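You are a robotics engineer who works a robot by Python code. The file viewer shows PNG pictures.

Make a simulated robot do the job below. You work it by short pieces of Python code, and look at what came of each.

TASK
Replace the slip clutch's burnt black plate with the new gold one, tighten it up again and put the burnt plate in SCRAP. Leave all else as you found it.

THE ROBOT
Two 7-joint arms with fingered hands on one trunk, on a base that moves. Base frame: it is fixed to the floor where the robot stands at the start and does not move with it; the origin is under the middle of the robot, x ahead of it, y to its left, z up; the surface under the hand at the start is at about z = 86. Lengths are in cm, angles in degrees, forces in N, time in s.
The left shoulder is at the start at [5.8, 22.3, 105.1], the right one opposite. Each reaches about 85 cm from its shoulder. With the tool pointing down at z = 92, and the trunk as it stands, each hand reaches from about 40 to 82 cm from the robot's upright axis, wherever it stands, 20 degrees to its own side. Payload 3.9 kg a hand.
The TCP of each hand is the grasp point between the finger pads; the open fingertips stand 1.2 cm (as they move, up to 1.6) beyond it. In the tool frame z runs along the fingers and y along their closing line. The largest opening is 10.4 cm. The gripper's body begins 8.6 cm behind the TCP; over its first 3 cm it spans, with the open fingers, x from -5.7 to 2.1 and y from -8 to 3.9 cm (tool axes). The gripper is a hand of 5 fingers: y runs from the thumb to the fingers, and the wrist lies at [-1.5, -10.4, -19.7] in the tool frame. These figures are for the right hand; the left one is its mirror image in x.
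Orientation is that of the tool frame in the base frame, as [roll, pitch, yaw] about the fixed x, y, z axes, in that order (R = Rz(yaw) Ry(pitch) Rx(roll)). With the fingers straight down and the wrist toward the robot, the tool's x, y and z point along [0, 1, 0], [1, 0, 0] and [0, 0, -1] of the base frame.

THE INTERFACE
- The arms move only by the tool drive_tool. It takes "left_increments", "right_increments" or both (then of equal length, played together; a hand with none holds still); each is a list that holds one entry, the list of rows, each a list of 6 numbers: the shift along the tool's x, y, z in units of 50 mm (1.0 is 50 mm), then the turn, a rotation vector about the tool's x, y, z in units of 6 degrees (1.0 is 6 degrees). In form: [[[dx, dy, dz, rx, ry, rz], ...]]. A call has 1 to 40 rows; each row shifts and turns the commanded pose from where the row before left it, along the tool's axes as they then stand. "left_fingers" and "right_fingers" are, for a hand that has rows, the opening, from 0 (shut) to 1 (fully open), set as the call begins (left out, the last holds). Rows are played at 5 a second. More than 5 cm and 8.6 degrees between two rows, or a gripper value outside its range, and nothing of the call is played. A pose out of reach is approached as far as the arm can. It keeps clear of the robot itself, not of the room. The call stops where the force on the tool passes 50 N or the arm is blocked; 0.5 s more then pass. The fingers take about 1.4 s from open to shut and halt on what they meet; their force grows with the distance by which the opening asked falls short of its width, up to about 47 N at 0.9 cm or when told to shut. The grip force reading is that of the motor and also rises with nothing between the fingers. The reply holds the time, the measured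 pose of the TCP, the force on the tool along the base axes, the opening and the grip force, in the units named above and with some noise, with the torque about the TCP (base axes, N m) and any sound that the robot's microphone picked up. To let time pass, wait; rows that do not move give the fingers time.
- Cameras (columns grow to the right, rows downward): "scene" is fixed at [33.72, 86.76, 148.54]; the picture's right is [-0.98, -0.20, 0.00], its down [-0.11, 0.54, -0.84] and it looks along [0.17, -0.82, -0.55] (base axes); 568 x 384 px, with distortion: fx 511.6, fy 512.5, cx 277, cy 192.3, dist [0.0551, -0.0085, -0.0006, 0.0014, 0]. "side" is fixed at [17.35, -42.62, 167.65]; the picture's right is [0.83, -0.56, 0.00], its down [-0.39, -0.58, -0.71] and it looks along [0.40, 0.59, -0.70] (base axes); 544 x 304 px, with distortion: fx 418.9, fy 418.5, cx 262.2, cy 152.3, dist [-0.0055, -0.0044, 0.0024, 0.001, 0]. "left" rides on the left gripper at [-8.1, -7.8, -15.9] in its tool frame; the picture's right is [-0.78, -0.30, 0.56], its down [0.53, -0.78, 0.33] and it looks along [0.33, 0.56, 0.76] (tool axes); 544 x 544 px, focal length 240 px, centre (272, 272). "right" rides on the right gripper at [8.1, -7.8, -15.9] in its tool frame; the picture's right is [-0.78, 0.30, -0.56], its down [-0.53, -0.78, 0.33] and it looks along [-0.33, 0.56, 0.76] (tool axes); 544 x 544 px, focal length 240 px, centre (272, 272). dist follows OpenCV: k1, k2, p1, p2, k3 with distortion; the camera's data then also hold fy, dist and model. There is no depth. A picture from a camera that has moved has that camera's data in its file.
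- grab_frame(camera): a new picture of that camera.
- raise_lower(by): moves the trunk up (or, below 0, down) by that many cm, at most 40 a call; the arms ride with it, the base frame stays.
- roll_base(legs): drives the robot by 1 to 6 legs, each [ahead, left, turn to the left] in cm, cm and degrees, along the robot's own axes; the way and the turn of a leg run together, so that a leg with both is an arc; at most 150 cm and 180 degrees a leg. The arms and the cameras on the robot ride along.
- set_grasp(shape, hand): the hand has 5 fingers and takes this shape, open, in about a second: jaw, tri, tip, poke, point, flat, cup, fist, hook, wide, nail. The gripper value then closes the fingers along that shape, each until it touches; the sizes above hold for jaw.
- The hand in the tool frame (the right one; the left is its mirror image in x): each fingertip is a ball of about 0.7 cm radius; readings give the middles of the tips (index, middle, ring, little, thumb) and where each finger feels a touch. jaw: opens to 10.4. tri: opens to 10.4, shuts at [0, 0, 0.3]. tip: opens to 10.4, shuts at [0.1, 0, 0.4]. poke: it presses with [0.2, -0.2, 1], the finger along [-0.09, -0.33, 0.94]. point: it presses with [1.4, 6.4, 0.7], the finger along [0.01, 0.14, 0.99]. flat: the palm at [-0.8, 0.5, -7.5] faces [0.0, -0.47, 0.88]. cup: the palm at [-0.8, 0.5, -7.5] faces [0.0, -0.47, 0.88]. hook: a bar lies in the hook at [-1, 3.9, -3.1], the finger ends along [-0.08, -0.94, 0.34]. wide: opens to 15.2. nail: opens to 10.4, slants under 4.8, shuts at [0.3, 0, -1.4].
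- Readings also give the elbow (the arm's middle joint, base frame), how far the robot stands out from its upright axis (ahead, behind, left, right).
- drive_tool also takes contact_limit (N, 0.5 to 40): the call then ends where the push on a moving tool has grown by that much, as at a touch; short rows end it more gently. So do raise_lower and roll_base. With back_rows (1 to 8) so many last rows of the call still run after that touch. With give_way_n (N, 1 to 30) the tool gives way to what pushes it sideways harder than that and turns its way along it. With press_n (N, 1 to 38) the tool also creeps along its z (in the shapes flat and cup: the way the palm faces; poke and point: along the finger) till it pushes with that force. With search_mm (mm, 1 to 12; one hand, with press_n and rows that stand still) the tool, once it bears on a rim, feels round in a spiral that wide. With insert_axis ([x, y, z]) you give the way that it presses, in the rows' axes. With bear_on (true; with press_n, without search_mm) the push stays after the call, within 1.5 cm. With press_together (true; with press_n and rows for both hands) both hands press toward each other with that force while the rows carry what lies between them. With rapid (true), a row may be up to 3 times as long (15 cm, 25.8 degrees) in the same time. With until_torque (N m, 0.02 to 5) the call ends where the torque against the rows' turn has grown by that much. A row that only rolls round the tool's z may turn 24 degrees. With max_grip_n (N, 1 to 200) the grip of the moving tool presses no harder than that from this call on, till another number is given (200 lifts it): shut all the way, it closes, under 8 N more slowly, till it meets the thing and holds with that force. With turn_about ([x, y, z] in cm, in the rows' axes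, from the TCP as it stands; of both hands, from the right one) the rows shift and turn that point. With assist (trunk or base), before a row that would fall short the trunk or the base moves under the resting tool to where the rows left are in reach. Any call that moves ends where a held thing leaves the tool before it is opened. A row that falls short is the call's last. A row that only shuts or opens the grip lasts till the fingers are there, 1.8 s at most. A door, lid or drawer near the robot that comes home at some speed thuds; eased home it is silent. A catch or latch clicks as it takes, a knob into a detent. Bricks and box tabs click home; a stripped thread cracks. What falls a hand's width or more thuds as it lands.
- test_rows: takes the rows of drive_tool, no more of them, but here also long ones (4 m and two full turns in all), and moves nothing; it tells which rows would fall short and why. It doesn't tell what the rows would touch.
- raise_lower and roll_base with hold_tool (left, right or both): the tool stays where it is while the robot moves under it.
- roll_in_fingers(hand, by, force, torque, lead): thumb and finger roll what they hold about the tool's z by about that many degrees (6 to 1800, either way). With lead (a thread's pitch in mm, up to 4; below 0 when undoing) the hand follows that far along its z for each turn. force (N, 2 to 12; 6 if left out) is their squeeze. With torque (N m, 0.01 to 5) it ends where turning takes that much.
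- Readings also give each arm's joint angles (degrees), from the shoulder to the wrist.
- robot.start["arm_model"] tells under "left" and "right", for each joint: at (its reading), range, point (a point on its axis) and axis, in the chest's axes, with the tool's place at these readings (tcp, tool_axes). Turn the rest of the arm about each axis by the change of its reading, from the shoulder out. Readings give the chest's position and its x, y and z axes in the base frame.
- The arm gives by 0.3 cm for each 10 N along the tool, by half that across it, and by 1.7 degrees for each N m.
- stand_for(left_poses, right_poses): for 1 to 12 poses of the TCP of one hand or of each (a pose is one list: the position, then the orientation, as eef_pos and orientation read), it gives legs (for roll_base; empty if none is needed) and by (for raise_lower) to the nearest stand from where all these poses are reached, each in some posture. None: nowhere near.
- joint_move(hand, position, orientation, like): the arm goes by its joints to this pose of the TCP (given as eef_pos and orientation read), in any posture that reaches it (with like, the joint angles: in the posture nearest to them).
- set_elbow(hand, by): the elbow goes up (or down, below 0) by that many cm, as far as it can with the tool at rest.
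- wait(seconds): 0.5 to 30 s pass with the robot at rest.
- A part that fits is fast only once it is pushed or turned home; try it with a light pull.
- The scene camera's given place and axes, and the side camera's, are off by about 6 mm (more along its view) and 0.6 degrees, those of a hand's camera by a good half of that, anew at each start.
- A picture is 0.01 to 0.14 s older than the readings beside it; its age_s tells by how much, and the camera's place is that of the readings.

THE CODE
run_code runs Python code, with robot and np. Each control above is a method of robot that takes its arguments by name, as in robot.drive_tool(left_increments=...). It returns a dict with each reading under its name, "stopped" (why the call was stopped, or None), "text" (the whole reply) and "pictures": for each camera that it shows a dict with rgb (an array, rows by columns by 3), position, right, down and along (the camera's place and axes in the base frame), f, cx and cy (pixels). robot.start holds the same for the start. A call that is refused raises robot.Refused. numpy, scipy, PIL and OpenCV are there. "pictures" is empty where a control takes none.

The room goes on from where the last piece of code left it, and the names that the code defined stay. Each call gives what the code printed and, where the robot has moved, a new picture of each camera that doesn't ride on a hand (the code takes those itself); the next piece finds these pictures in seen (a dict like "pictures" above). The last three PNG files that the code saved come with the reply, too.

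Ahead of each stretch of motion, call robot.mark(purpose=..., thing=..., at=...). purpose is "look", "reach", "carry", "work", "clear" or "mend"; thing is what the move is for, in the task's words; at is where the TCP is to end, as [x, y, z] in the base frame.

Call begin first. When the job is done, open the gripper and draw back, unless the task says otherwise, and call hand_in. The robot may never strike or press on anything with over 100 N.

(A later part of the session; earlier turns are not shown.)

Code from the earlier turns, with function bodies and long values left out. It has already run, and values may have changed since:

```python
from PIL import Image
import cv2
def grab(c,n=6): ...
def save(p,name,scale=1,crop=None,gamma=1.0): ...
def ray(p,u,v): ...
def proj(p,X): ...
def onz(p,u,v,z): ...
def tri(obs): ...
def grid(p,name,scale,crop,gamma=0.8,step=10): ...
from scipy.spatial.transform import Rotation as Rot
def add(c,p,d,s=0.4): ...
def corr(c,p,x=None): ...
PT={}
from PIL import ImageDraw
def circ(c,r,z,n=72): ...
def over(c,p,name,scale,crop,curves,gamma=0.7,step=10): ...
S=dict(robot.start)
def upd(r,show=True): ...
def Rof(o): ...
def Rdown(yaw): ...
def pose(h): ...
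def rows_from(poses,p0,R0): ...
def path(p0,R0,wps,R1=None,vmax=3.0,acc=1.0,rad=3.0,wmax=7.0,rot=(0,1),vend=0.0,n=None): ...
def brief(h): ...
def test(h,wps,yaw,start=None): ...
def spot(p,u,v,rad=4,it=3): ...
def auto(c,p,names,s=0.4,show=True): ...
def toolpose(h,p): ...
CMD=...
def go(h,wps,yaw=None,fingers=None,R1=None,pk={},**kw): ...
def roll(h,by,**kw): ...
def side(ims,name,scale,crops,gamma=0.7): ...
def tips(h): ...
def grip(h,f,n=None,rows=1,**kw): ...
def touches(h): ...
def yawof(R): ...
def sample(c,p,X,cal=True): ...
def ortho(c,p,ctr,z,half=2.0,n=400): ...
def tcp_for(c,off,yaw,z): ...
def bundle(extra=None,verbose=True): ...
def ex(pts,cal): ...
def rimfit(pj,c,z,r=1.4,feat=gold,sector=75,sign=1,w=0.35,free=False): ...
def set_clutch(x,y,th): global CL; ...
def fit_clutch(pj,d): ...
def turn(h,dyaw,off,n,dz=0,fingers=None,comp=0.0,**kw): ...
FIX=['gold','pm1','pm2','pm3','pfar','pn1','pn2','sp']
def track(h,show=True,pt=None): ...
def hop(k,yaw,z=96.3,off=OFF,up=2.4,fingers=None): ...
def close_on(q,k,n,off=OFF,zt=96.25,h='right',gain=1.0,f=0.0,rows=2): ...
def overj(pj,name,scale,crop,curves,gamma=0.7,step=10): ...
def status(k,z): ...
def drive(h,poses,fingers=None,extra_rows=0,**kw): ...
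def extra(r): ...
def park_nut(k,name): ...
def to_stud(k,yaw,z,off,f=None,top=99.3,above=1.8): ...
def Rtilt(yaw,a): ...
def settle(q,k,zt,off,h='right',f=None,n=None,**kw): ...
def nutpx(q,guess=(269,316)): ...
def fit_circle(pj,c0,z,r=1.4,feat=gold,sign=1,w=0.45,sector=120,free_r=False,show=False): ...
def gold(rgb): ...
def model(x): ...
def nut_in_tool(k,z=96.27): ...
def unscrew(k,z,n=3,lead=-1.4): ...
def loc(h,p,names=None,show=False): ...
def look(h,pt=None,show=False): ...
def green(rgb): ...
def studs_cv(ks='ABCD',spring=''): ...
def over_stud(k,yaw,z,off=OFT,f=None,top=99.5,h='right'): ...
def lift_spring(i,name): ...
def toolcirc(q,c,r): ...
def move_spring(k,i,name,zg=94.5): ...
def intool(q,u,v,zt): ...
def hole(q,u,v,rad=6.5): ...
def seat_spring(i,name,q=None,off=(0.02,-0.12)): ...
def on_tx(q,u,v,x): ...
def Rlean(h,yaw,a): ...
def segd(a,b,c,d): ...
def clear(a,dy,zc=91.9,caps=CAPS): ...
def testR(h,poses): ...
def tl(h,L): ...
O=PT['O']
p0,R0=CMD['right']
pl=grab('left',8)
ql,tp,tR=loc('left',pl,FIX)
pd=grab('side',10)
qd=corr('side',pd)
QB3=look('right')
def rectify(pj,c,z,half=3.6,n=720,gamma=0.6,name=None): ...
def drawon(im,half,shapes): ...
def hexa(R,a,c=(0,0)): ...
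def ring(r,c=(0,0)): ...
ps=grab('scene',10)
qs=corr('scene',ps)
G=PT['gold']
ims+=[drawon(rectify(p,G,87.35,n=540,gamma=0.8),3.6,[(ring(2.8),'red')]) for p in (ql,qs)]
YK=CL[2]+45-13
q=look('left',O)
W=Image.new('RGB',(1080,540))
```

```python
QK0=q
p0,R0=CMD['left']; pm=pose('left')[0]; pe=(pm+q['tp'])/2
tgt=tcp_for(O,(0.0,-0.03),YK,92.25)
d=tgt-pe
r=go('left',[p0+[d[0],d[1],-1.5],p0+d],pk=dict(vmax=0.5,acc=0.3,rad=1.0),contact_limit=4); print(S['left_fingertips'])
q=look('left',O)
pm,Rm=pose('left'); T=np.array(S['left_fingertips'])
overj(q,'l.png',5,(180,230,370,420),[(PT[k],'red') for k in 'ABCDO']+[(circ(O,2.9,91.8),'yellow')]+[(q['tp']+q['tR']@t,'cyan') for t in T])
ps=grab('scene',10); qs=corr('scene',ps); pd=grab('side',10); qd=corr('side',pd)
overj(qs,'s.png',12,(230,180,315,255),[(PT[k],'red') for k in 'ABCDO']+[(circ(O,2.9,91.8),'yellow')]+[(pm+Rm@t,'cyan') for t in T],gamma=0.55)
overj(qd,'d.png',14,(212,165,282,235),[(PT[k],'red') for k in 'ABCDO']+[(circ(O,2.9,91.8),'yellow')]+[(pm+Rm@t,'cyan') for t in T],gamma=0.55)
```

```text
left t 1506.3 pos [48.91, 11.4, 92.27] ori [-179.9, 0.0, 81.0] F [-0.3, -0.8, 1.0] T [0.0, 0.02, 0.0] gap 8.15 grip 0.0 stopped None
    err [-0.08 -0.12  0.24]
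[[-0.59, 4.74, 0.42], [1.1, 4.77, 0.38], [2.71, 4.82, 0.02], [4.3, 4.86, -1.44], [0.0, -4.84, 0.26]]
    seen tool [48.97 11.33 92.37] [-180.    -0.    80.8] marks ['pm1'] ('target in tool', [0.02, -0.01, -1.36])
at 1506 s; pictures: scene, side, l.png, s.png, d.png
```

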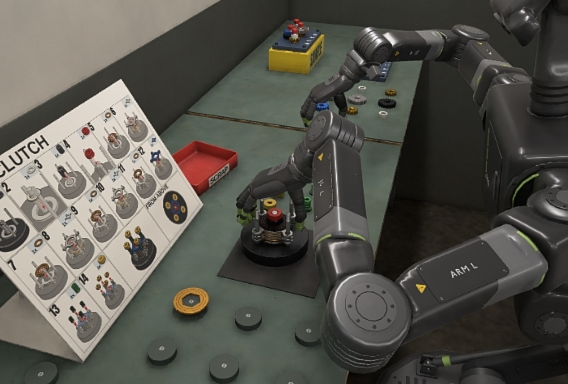

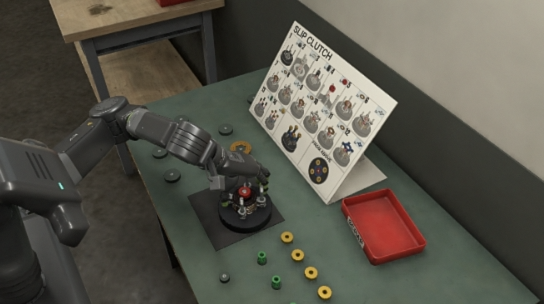

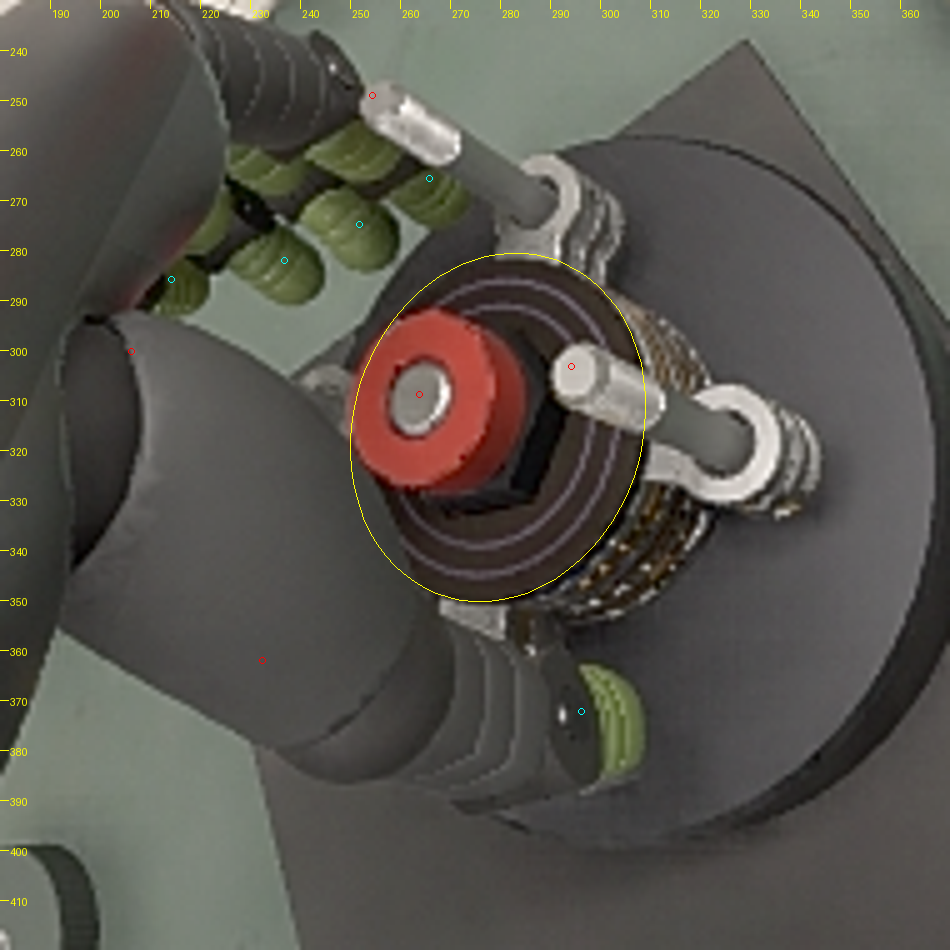

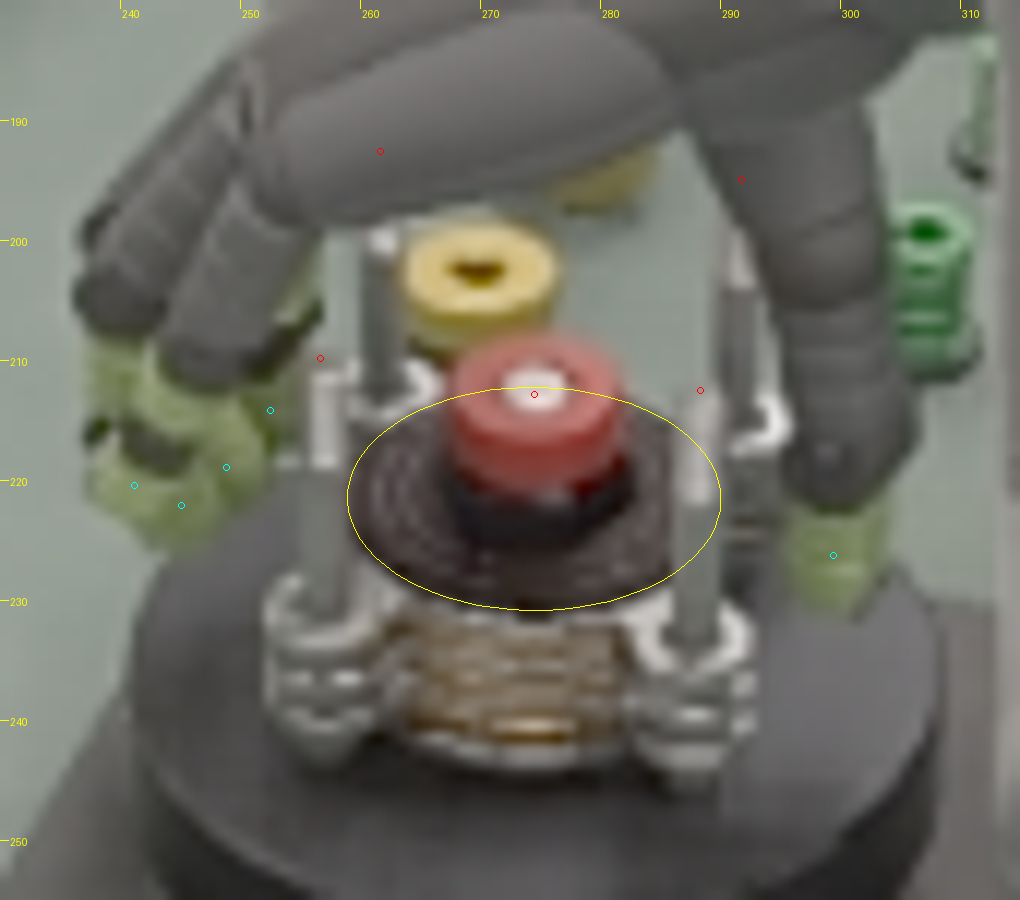

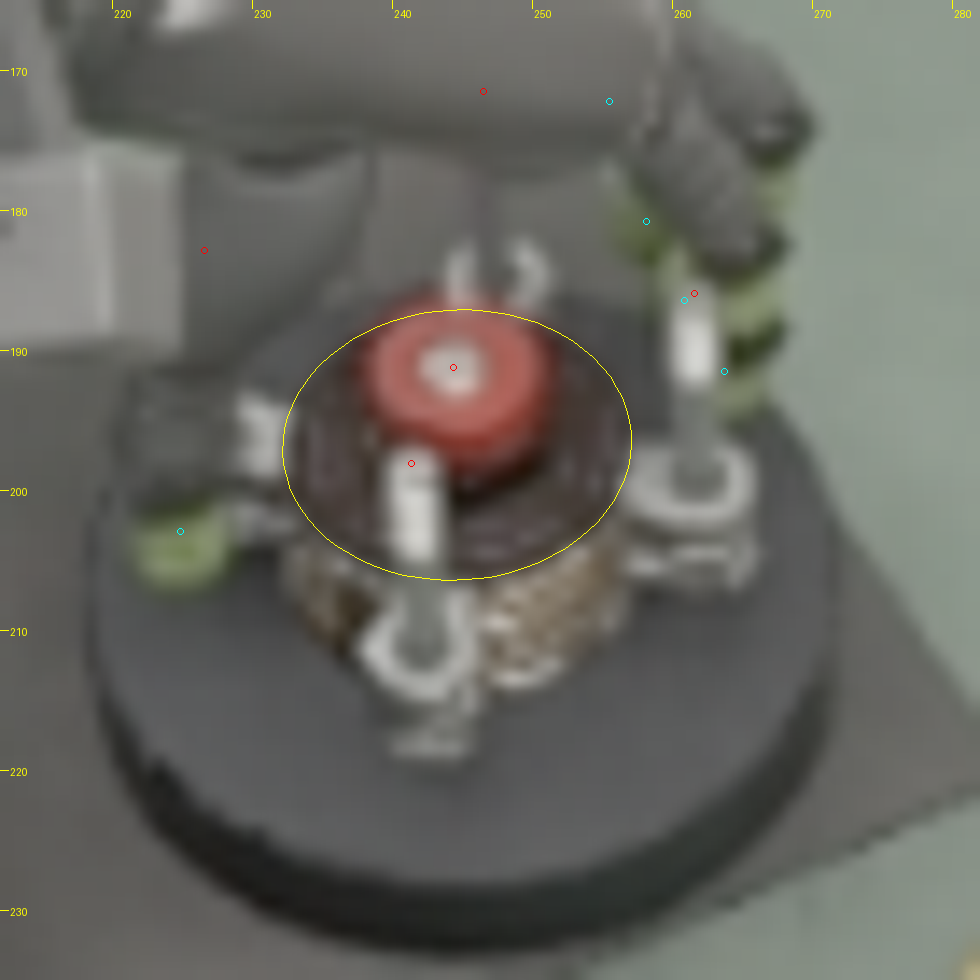

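```python
p0,R0=CMD['left']
R1=R0@Rot.from_euler('x',-0.8,degrees=True).as_matrix()
r=drive('left',[(p0+[0,0,-0.12],R1)],0.452,extra_rows=3,max_grip_n=9); tips('left'); print(S['left_fingertips'])
q=look('left',O)
pm,Rm=pose('left'); T=np.array(S['left_fingertips'])
overj(q,'l.png',6,(190,235,350,400),[(PT[k],'red') for k in 'ABCDO']+[(circ(O,2.9,91.8),'yellow')]+[(q['tp']+q['tR']@t,'cyan') for t in T])
ps=grab('scene',10); qs=corr('scene',ps)
overj(qs,'s.png',12,(230,180,315,255),[(circ(O,2.9,91.8),'yellow')]+[(pm+Rm@t,'cyan') for t in T],gamma=0.55)
print('right',S['right_grasp_force'],S['right_finger_gap'])
```

```text
left t 1507.5 pos [48.9, 11.45, 92.12] ori [179.4, 0.1, 81.0] F [0.3, 0.6, 0.3] T [0.0, -0.03, 0.0] gap 5.18 grip 8.6 stopped None
    err [-0.09 -0.07  0.21]
    tips [-0.6, 3.41, 0.39] [0.02, -3.38, 0.34] touch ['left_touch: [[-0.45, 2.91, 0.44], [0.88, 2.72, 0.41], [2.88, 2.82, 0.56], -, [0.0, -2.86, 0.28]]'] ['left_mean force: [-0.08, -0.04, 0.41]']
[[-0.6, 3.41, 0.39], [1.14, 3.34, 0.36], [2.74, 2.95, 0.13], [4.27, 3.11, -1.21], [0.02, -3.38, 0.34]]
    seen tool [48.99 11.28 92.22] [1.794e+02 1.000e-01 8.090e+01] marks ['pm1'] ('target in tool', [0.06, -0.02, -1.51])
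right 15.2 4.89
at 1508 s; pictures: scene, side, l.png, s.png
```

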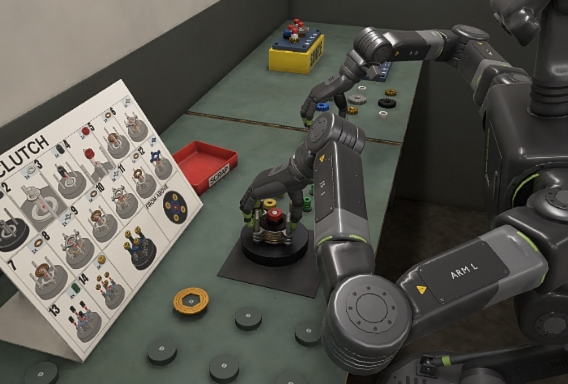

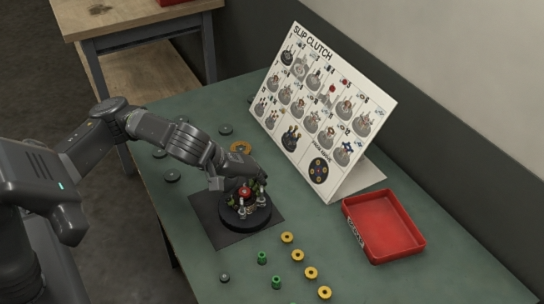

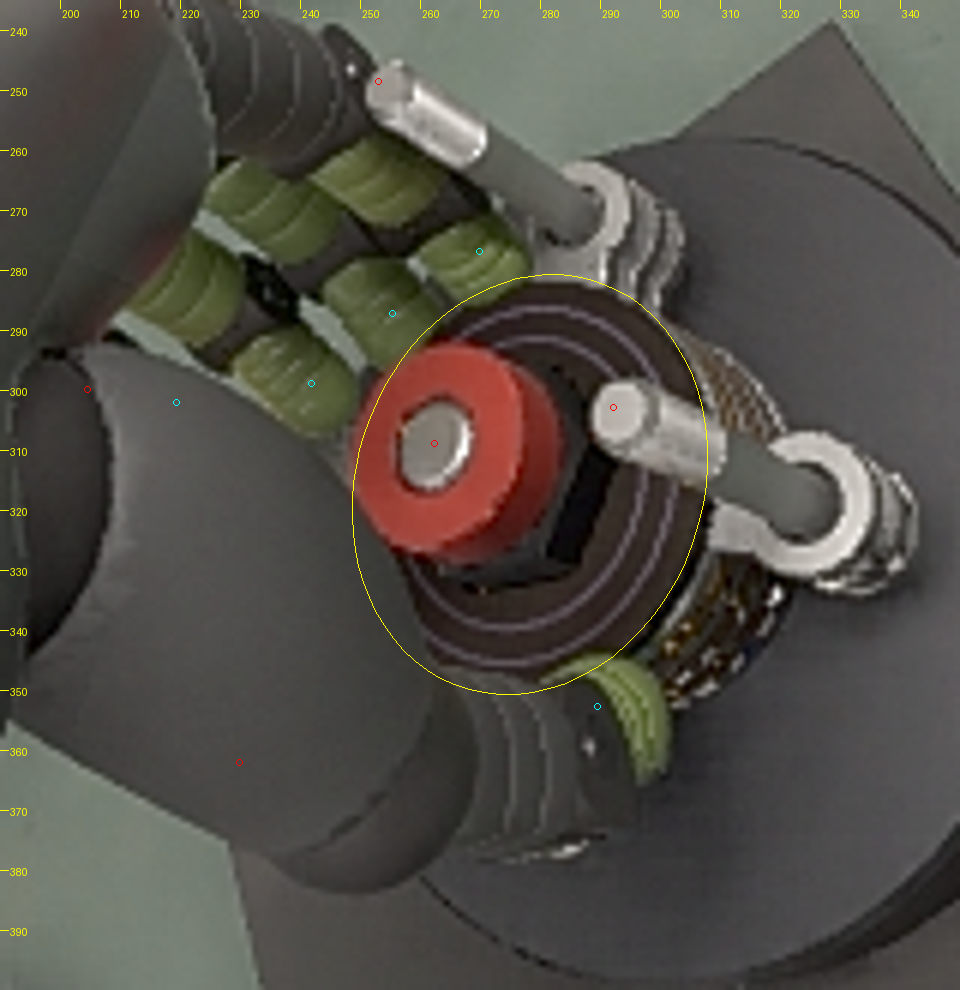

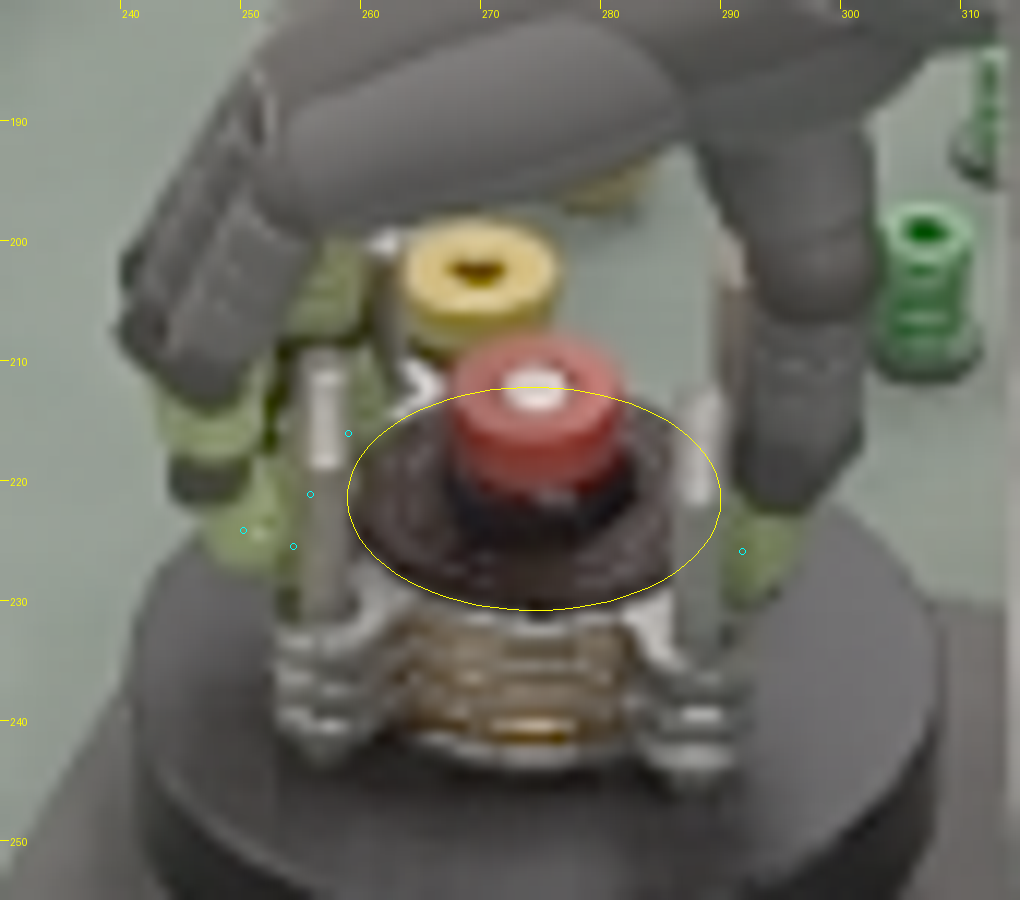

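```python
QK1=q; BLACK_CMD=(CMD['left'][0].copy(),CMD['left'][1].copy()); BLACK_POSE=pose('left')
robot.mark(purpose='carry',thing='burnt black plate to SCRAP',at=[70.5,-9.5,87.6])
p0,R0=CMD['left']
r=go('left',[p0+[0,0,1.1]],pk=dict(vmax=0.3,acc=0.15),contact_limit=5); tips('left')
q=look('left',O)
overj(q,'l.png',6,(190,235,350,400),[(PT[k],'red') for k in 'ABCDO']+[(circ(O,2.9,91.8+S['left_eef_pos'][2]-BLACK_POSE[0][2]),'yellow')])
ps=grab('scene',10); qs=corr('scene',ps)
overj(qs,'s.png',12,(230,180,315,255),[],gamma=0.55)
```

```text
left t 1509.0 pos [48.98, 11.32, 93.23] ori [179.4, 0.2, 80.9] F [0.5, -0.1, -0.8] T [0.01, 0.05, -0.06] gap 4.98 grip 9.2 stopped None
    err [-0.01 -0.2   0.22]
    tips [-0.72, 3.27, 0.41] [0.02, -3.38, 0.34] touch ['left_touch: [[-0.51, 2.78, 0.38], [0.91, 2.73, 0.44], [3.18, 2.41, -0.01], -, [-0.04, -2.87, 0.27]]'] []
    seen tool [48.98 11.2  93.31] [1.795e+02 1.000e-01 8.080e+01] marks ['pm1'] ('target in tool', [0.15, -0.03, -0.42])
at 1509 s; pictures: scene, side, l.png, s.png
```

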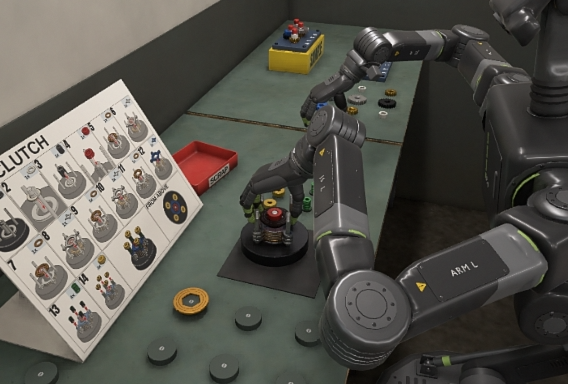

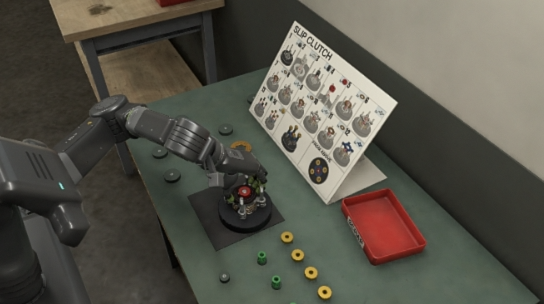

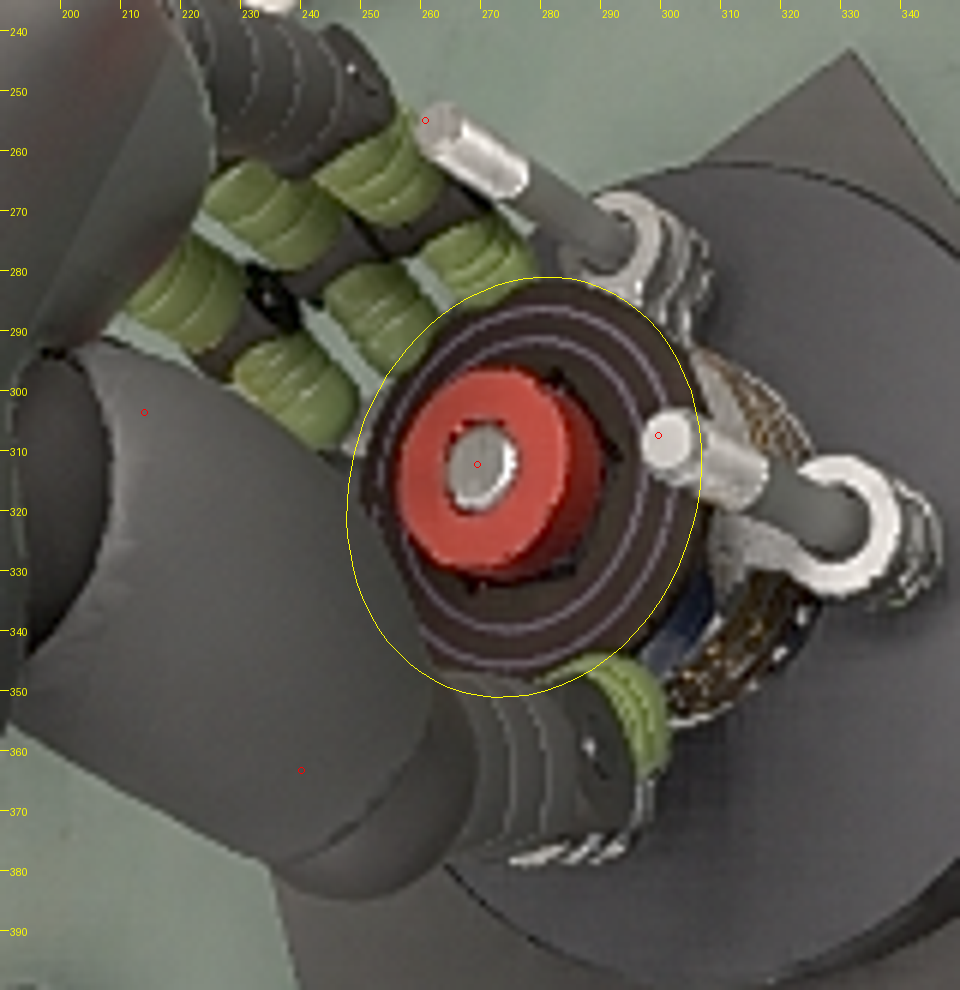

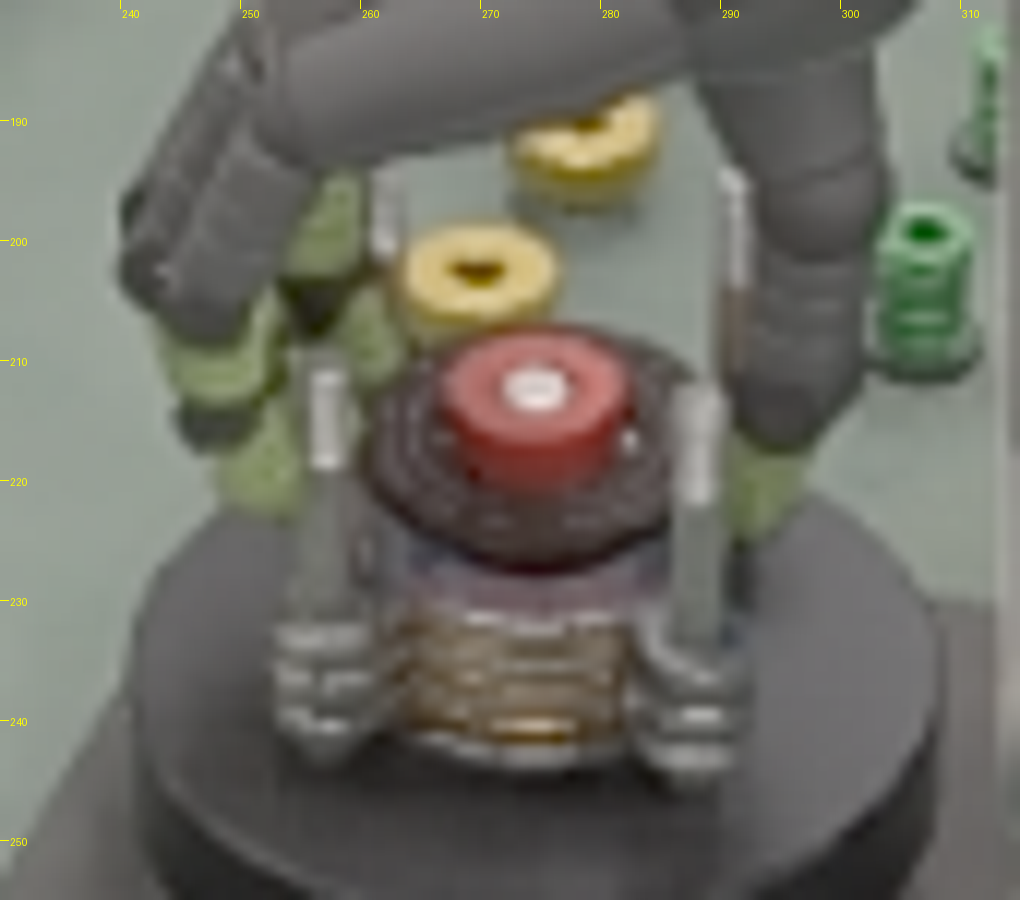

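```python
QK2=q
p0,R0=CMD['left']
TS=np.array([71.4,-9.4,90.0])
t=testR('left',[(p0+[0,0,6],R0),([60,-4,97],Rdown(76)),([69.5,-8.7,94],Rdown(72.5)),(TS,Rdown(72.5)),([71.4,-9.4,87.2],Rdown(72.5))]); print(t.split('\n')[0])
r=go('left',[p0+[0,0,3.6]],pk=dict(vmax=0.45,acc=0.25,vend=0.3),contact_limit=6); tips('left')
QK3=look('left',O)
overj(QK3,'l.png',5,(190,235,380,410),[(PT[k],'red') for k in 'ABCDO'])
if not r['stopped'] and t.startswith('every row') and S['left_grasp_force']>6:
    p0,R0=CMD['left']
    r=go('left',[p0+[0,0,2.5],[59,-3.5,98.5],[71.0,-9.3,94.0],TS],72.5,pk=dict(vmax=2.6,acc=0.5,rad=4,rot=(0.1,0.8))); tips('left')
    q=look('left'); overj(q,'l2.png',2,(0,0,544,544),[],step=50)
```

```text
every row is in reach
left t 1511.2 pos [49.11, 11.36, 96.85] ori [179.4, 0.1, 81.0] F [0.4, -0.1, -0.7] T [0.0, 0.03, 0.02] gap 4.98 grip 9.3 stopped None
    err [ 0.12 -0.16  0.24]
    tips [-0.72, 3.27, 0.41] [0.02, -3.38, 0.34] touch ['left_touch: [[-0.55, 2.78, 0.37], [0.95, 2.77, 0.44], -, -, [0.06, -2.98, 0.26]]'] []
    seen tool [49.02 11.27 96.81] [1.796e+02 1.000e-01 8.080e+01] marks ['pm1', 'pm2'] ('target in tool', [0.07, -0.09, 3.08])
left t 1516.2 pos [71.3, -9.6, 90.33] ori [-179.8, 0.1, 72.6] F [-0.4, -0.2, -0.4] T [-0.01, 0.03, -0.02] gap 4.96 grip 8.7 stopped None
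    err [-0.1  -0.2   0.33]
    tips [-0.63, 3.34, 0.41] [0.02, -3.38, 0.34] touch ['left_touch: [[-0.42, 2.68, 0.37], [0.89, 2.7, 0.38], -, -, [0.03, -2.84, 0.31]]'] []
    seen tool [71.3  -9.79 90.27] [-1.798e+02 -1.000e-01  7.260e+01] marks []
at 1516 s; pictures: scene, side, l.png, l2.png
```

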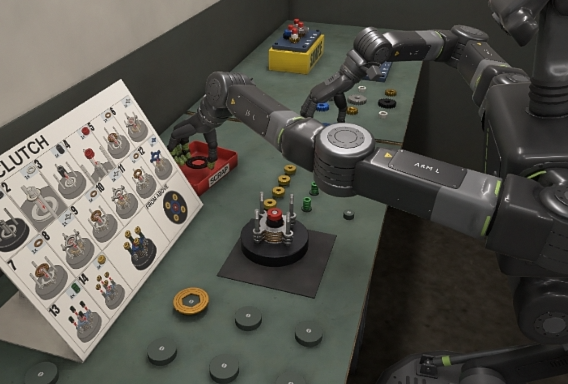

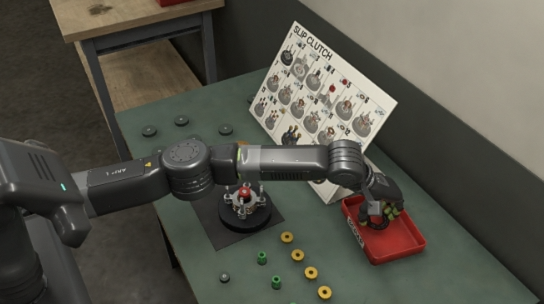

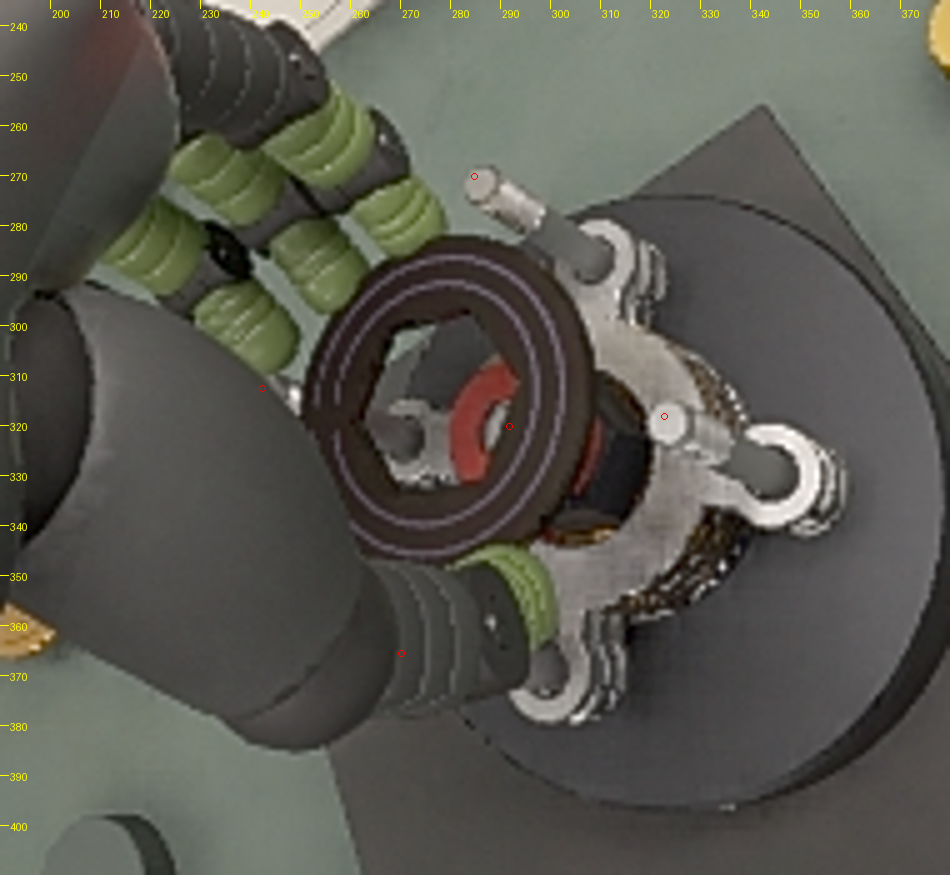

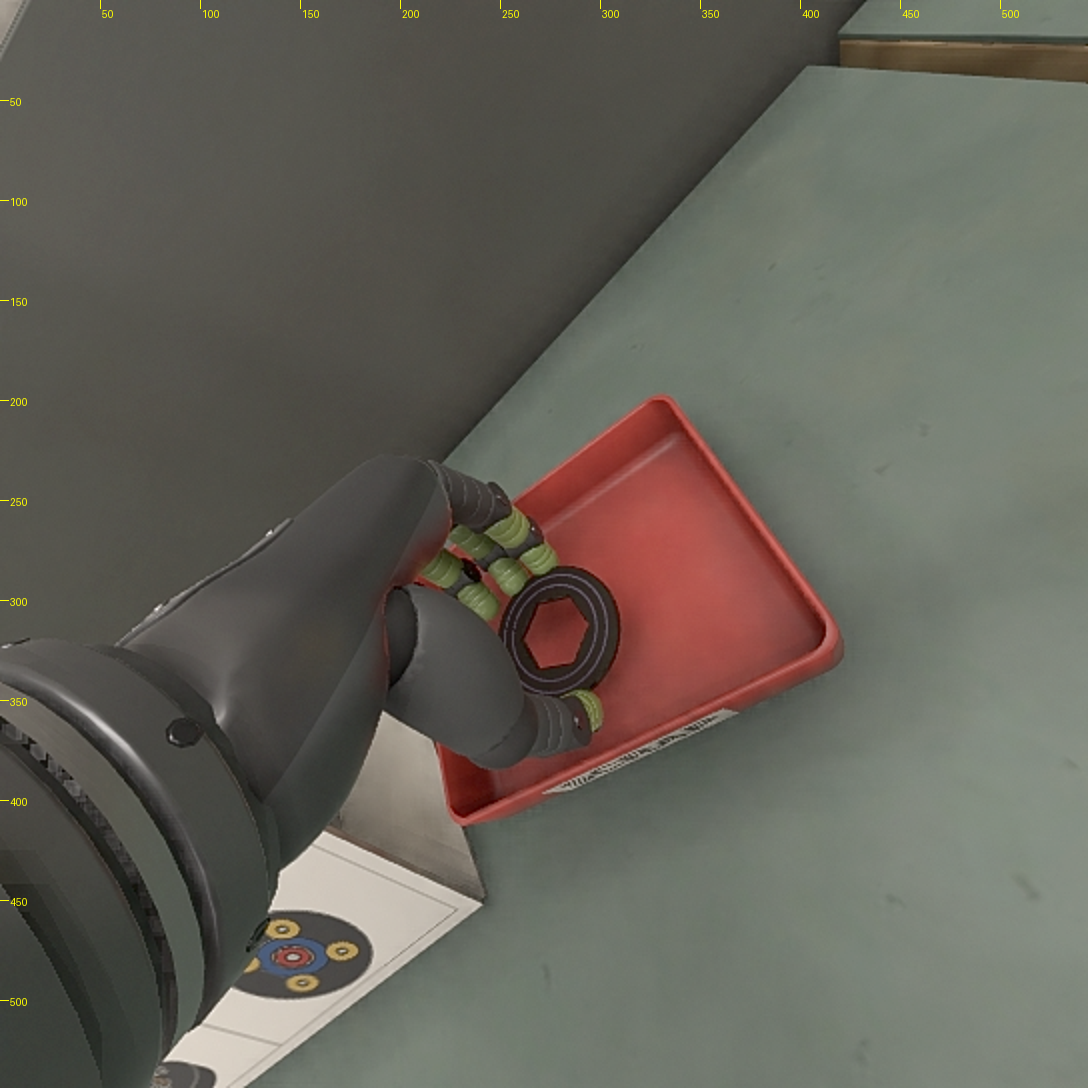

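```python
p0,R0=CMD['left']
r=go('left',[[p0[0],p0[1],86.7]],pk=dict(vmax=0.35,acc=0.35,vend=0.2),contact_limit=2.5); tips('left')
if S['left_eef_pos'][2]<88.0:
    robot.mark(purpose='clear',thing='burnt black plate in SCRAP',at=[70.0,-9.0,94.0])
    r=grip('left',0.60,rows=2)
    q=look('left'); overj(q,'l2.png',3,(150,180,440,440),[],step=20)
ps=grab('scene',12); qs=corr('scene',ps); pd=grab('side',12); qd=corr('side',pd)
W=Image.new('RGB',(1080,1080))
for i,(p,z) in enumerate(((QK3,91.45),(QK0,91.8),(qs,91.45),(QK1,91.8))):
    W.paste(drawon(rectify(p,O,z,half=2.4,n=540,gamma=0.4),2.4,[(hexa(1.62,3),'yellow')]),(540*(i%2),540*(i//2)))
W.save('w.png')
```

```text
left t 1518.7 pos [71.21, -9.73, 87.55] ori [-179.9, 0.1, 72.6] F [-0.2, -0.1, -0.1] T [0.0, -0.01, -0.02] gap 4.96 grip 9.1 stopped stopped in row 10 (left hand): the force on the tool changed by as much as was asked; the commanded pose now lies on the row's line, as far along as the tool got
    tips [-0.67, 3.24, 0.39] [0.02, -3.38, 0.34] touch ['left_touch: [[-0.51, 2.81, 0.44], [0.93, 2.65, 0.35], -, -, [0.0, -2.86, 0.31]]'] []
left t 1520.5 pos [71.34, -9.71, 87.53] ori [-179.8, 0.1, 72.7] F [0.4, 0.3, -0.3] T [-0.04, -0.01, 0.03] gap 6.17 grip 0.1 stopped None
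    err [-0.06 -0.31 -0.02]
    tips [-0.62, 3.88, 0.45] [0.02, -4.05, 0.34] touch ['left_touch: [-, [0.73, 3.76, 1.14], -, -, [-0.08, -5.59, -1.91]]'] ['left_mean force: [0.39, -0.18, 0.43]']
    seen tool [71.18 -9.73 87.65] [-1.798e+02 -1.000e-01  7.260e+01] marks []
at 1520 s; pictures: scene, side, l2.png, w.png
```

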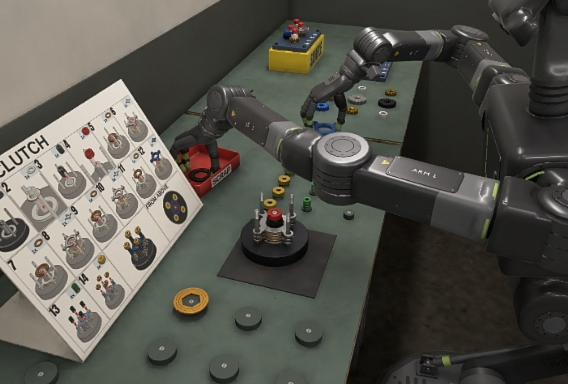

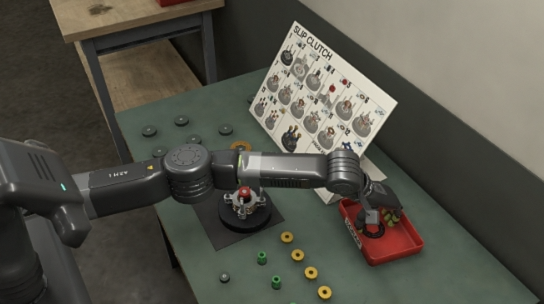

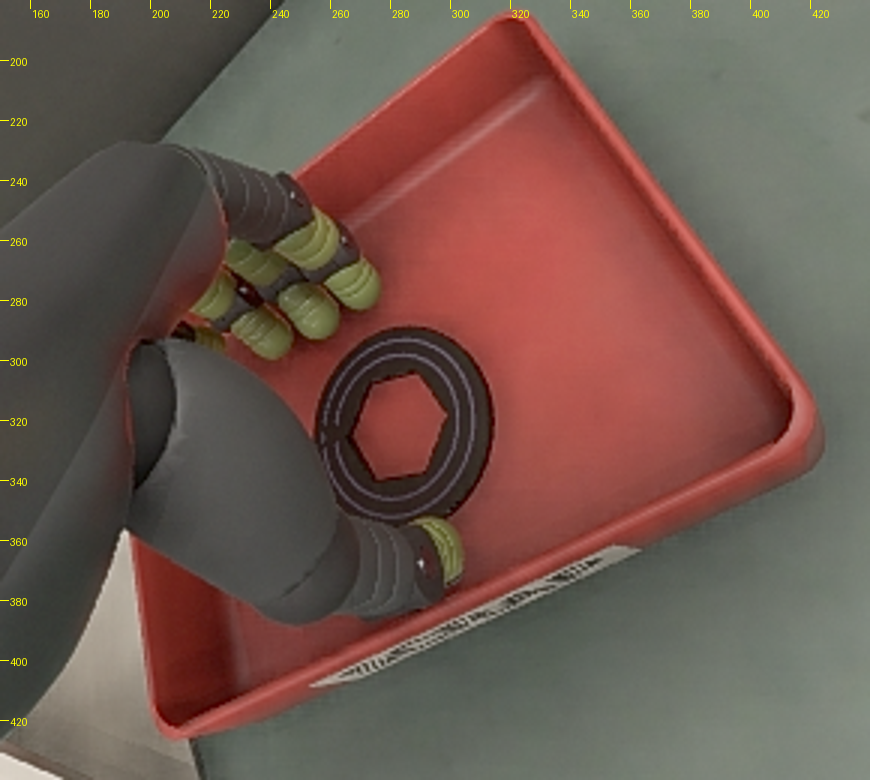

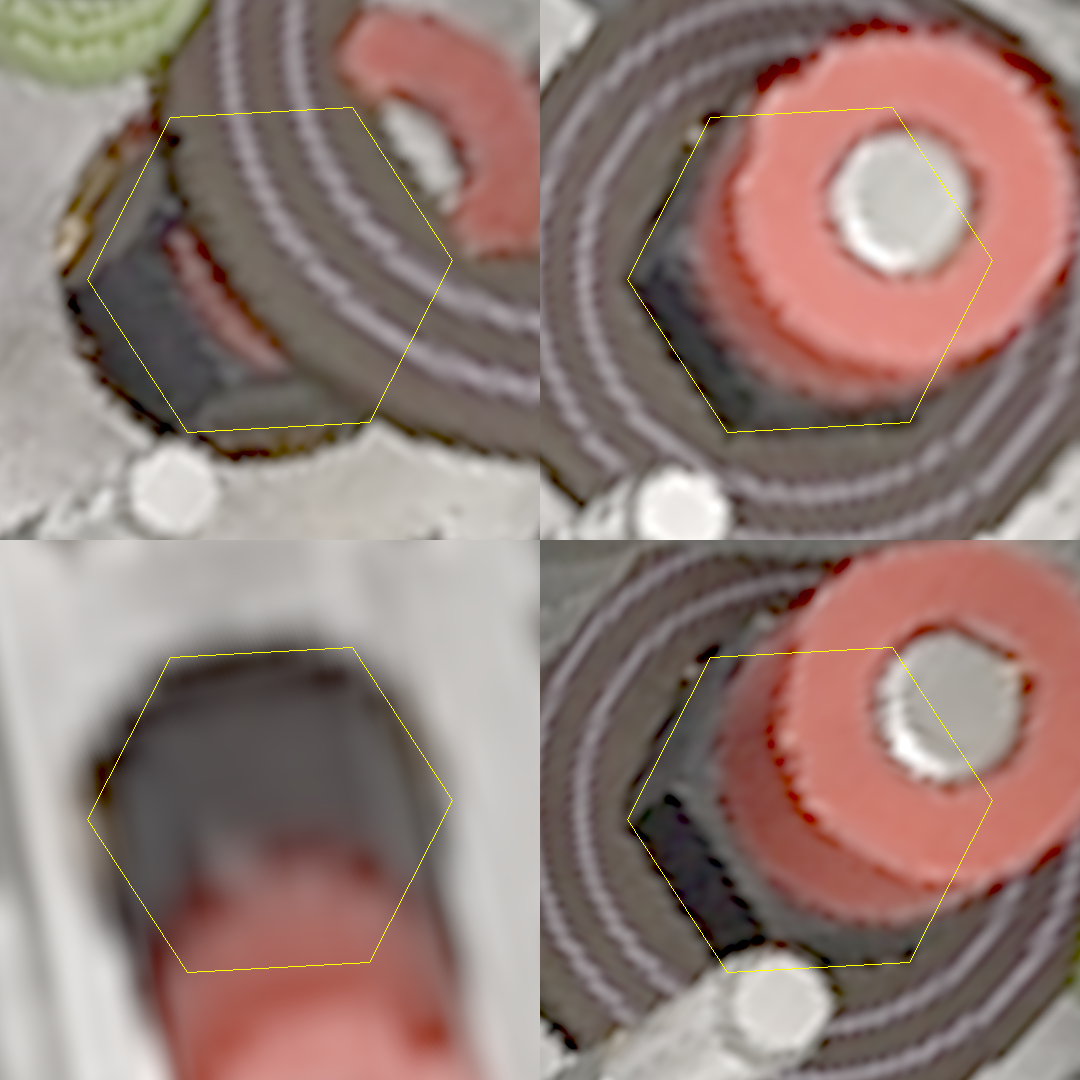

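```python
HUB=4.0; GHEX=-5.0
G=PT['gold']; YG=YK-(HUB-GHEX)
robot.mark(purpose='reach',thing='new gold plate',at=[float(G[0]),float(G[1]),87.6])
CMD['left']=(pose('left')[0],Rdown(72.5)); p0,R0=CMD['left']
t=tcp_for(G,(0.1,-0.03),YG,90.3)
r=go('left',[p0+R0[:,1]*0.3+[0,0,1.5],p0+[0,0,4.0]],pk=dict(vmax=1.0,acc=0.4,vend=1.0,rad=1))
p0,R0=CMD['left']
r=go('left',[p0+[-1,0.3,3.5],[58.5,0,100],[58.5,27,98],t],YG,fingers=0.72,pk=dict(vmax=3,acc=0.7,rad=6),extra_rows=1)
q=look('left',G)
overj(q,'l.png',4,(170,210,400,440),[(G,'red'),(circ(G,2.9,87.4),'red')])
drawon(rectify(q,G,87.4,half=3.4,n=900,gamma=0.8),3.4,[(hexa(1.65,-5),'red'),(ring(2.9),'red')]).save('w.png')
print('right',S['right_grasp_force'],S['right_finger_gap'])
```

```text
left t 1522.0 pos [71.28, -9.68, 91.57] ori [-179.8, 0.1, 72.7] F [-0.2, 1.4, 1.2] T [0.01, -0.01, 0.0] gap 6.17 grip 0.1 stopped None
    err [-0.06  0.03  0.04]
left t 1527.7 pos [59.16, 29.78, 90.29] ori [-179.9, 0.1, 72.2] F [0.5, 0.4, 0.0] T [-0.03, -0.02, 0.0] gap 7.35 grip 0.1 stopped None
    err [ 0.03  0.22 -0.01]
    seen tool [59.24 29.54 90.47] [-1.798e+02  1.000e-01  7.220e+01] marks ['gold', 'pm1', 'pfar'] ('target in tool', [0.09, -0.13, 3.4])
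right 14.9 4.86
at 1528 s; pictures: scene, side, l.png, w.png
```

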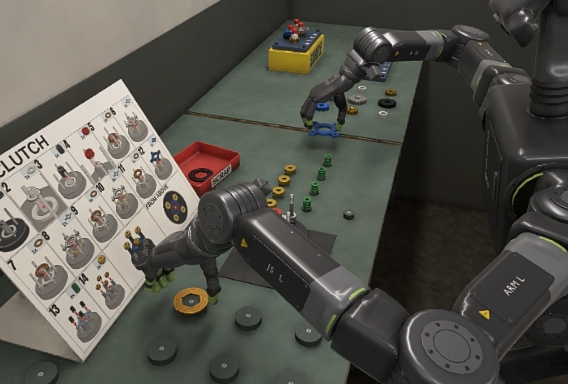

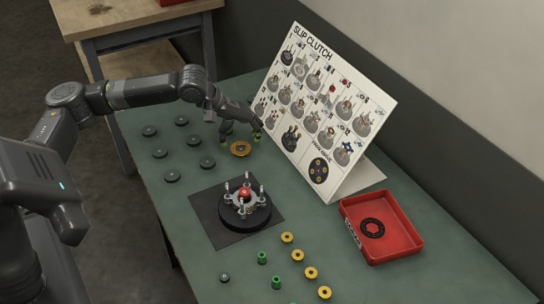

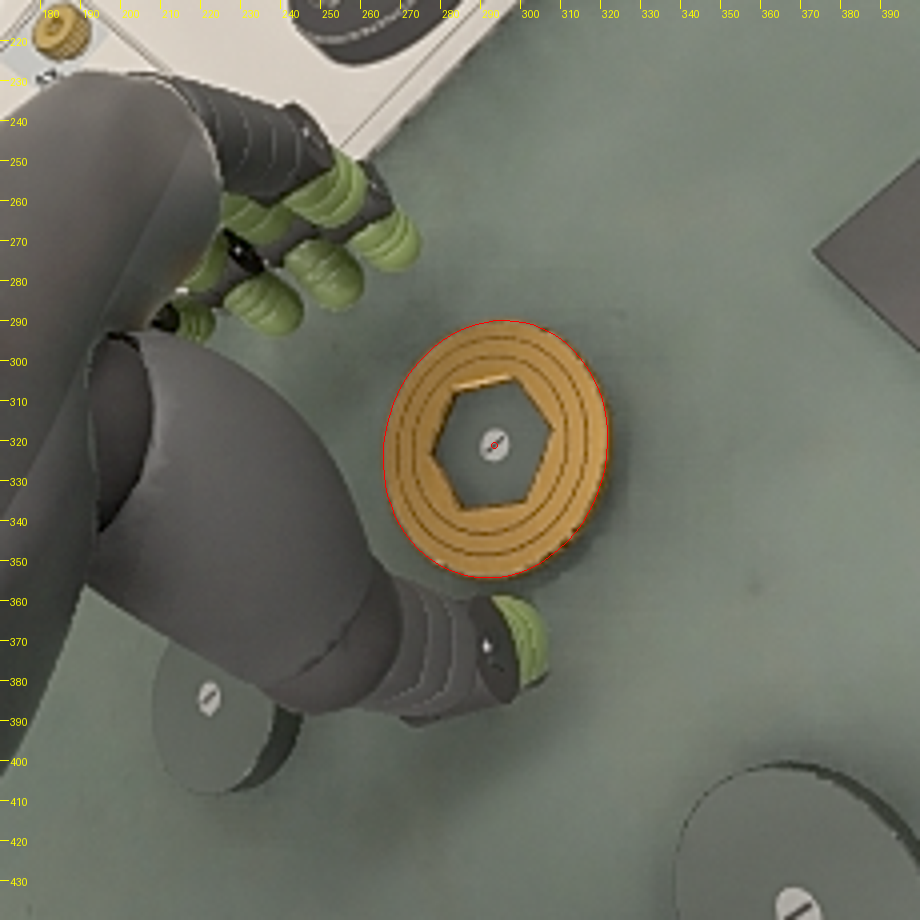

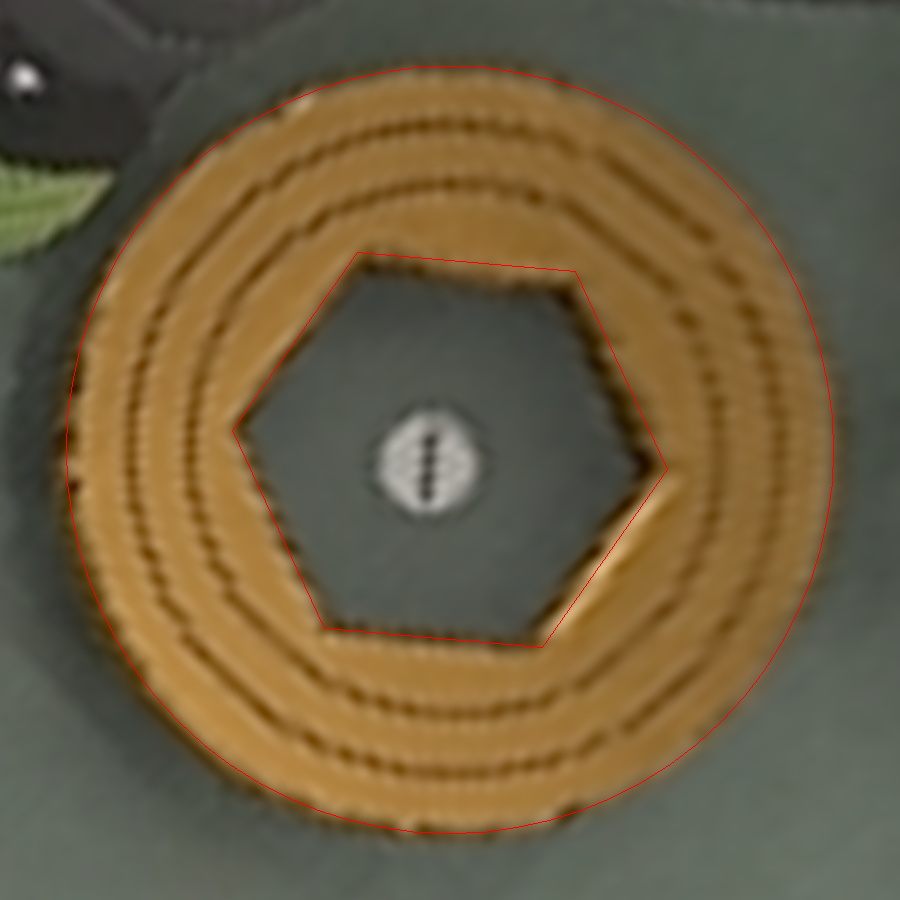

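```python
QG0=q
p0,R0=CMD['left']; pm=pose('left')[0]; pe=(pm+2*q['tp'])/3
tgt=tcp_for(G,(0.15,-0.05),YG,87.62)
R1=Rdown(YG)@Rot.from_euler('x',-0.8,degrees=True).as_matrix()
r=go('left',[p0+tgt-pe],R1=R1,pk=dict(vmax=0.7,acc=0.35),contact_limit=4); print(S['left_fingertips'])
q=look('left',G)
overj(q,'l.png',4,(170,210,400,440),[(G,'red'),(circ(G,2.9,87.4),'red')])
QB4=look('right'); overj(QB4,'r.png',5,(170,230,350,410),[])
```

```text
left t 1529.4 pos [59.29, 29.44, 87.41] ori [179.5, 0.1, 72.2] F [0.2, 0.6, 0.0] T [-0.02, -0.01, -0.02] gap 7.35 grip 0.0 stopped None
    err [ 0.24 -0.01 -0.1 ]
[[-0.57, 4.46, 0.5], [1.14, 4.32, 0.42], [2.7, 4.51, 0.14], [4.26, 4.61, -1.44], [0.06, -4.59, 0.32]]
    seen tool [59.27 29.39 87.53] [1.795e+02 1.000e-01 7.210e+01] marks ['pfar'] ('target in tool', [0.23, -0.22, 0.46])
    seen tool [ 45.09 -30.97  91.09] [1.798e+02 1.000e-01 1.073e+02] marks []
at 1529 s; pictures: scene, side, l.png, r.png
```

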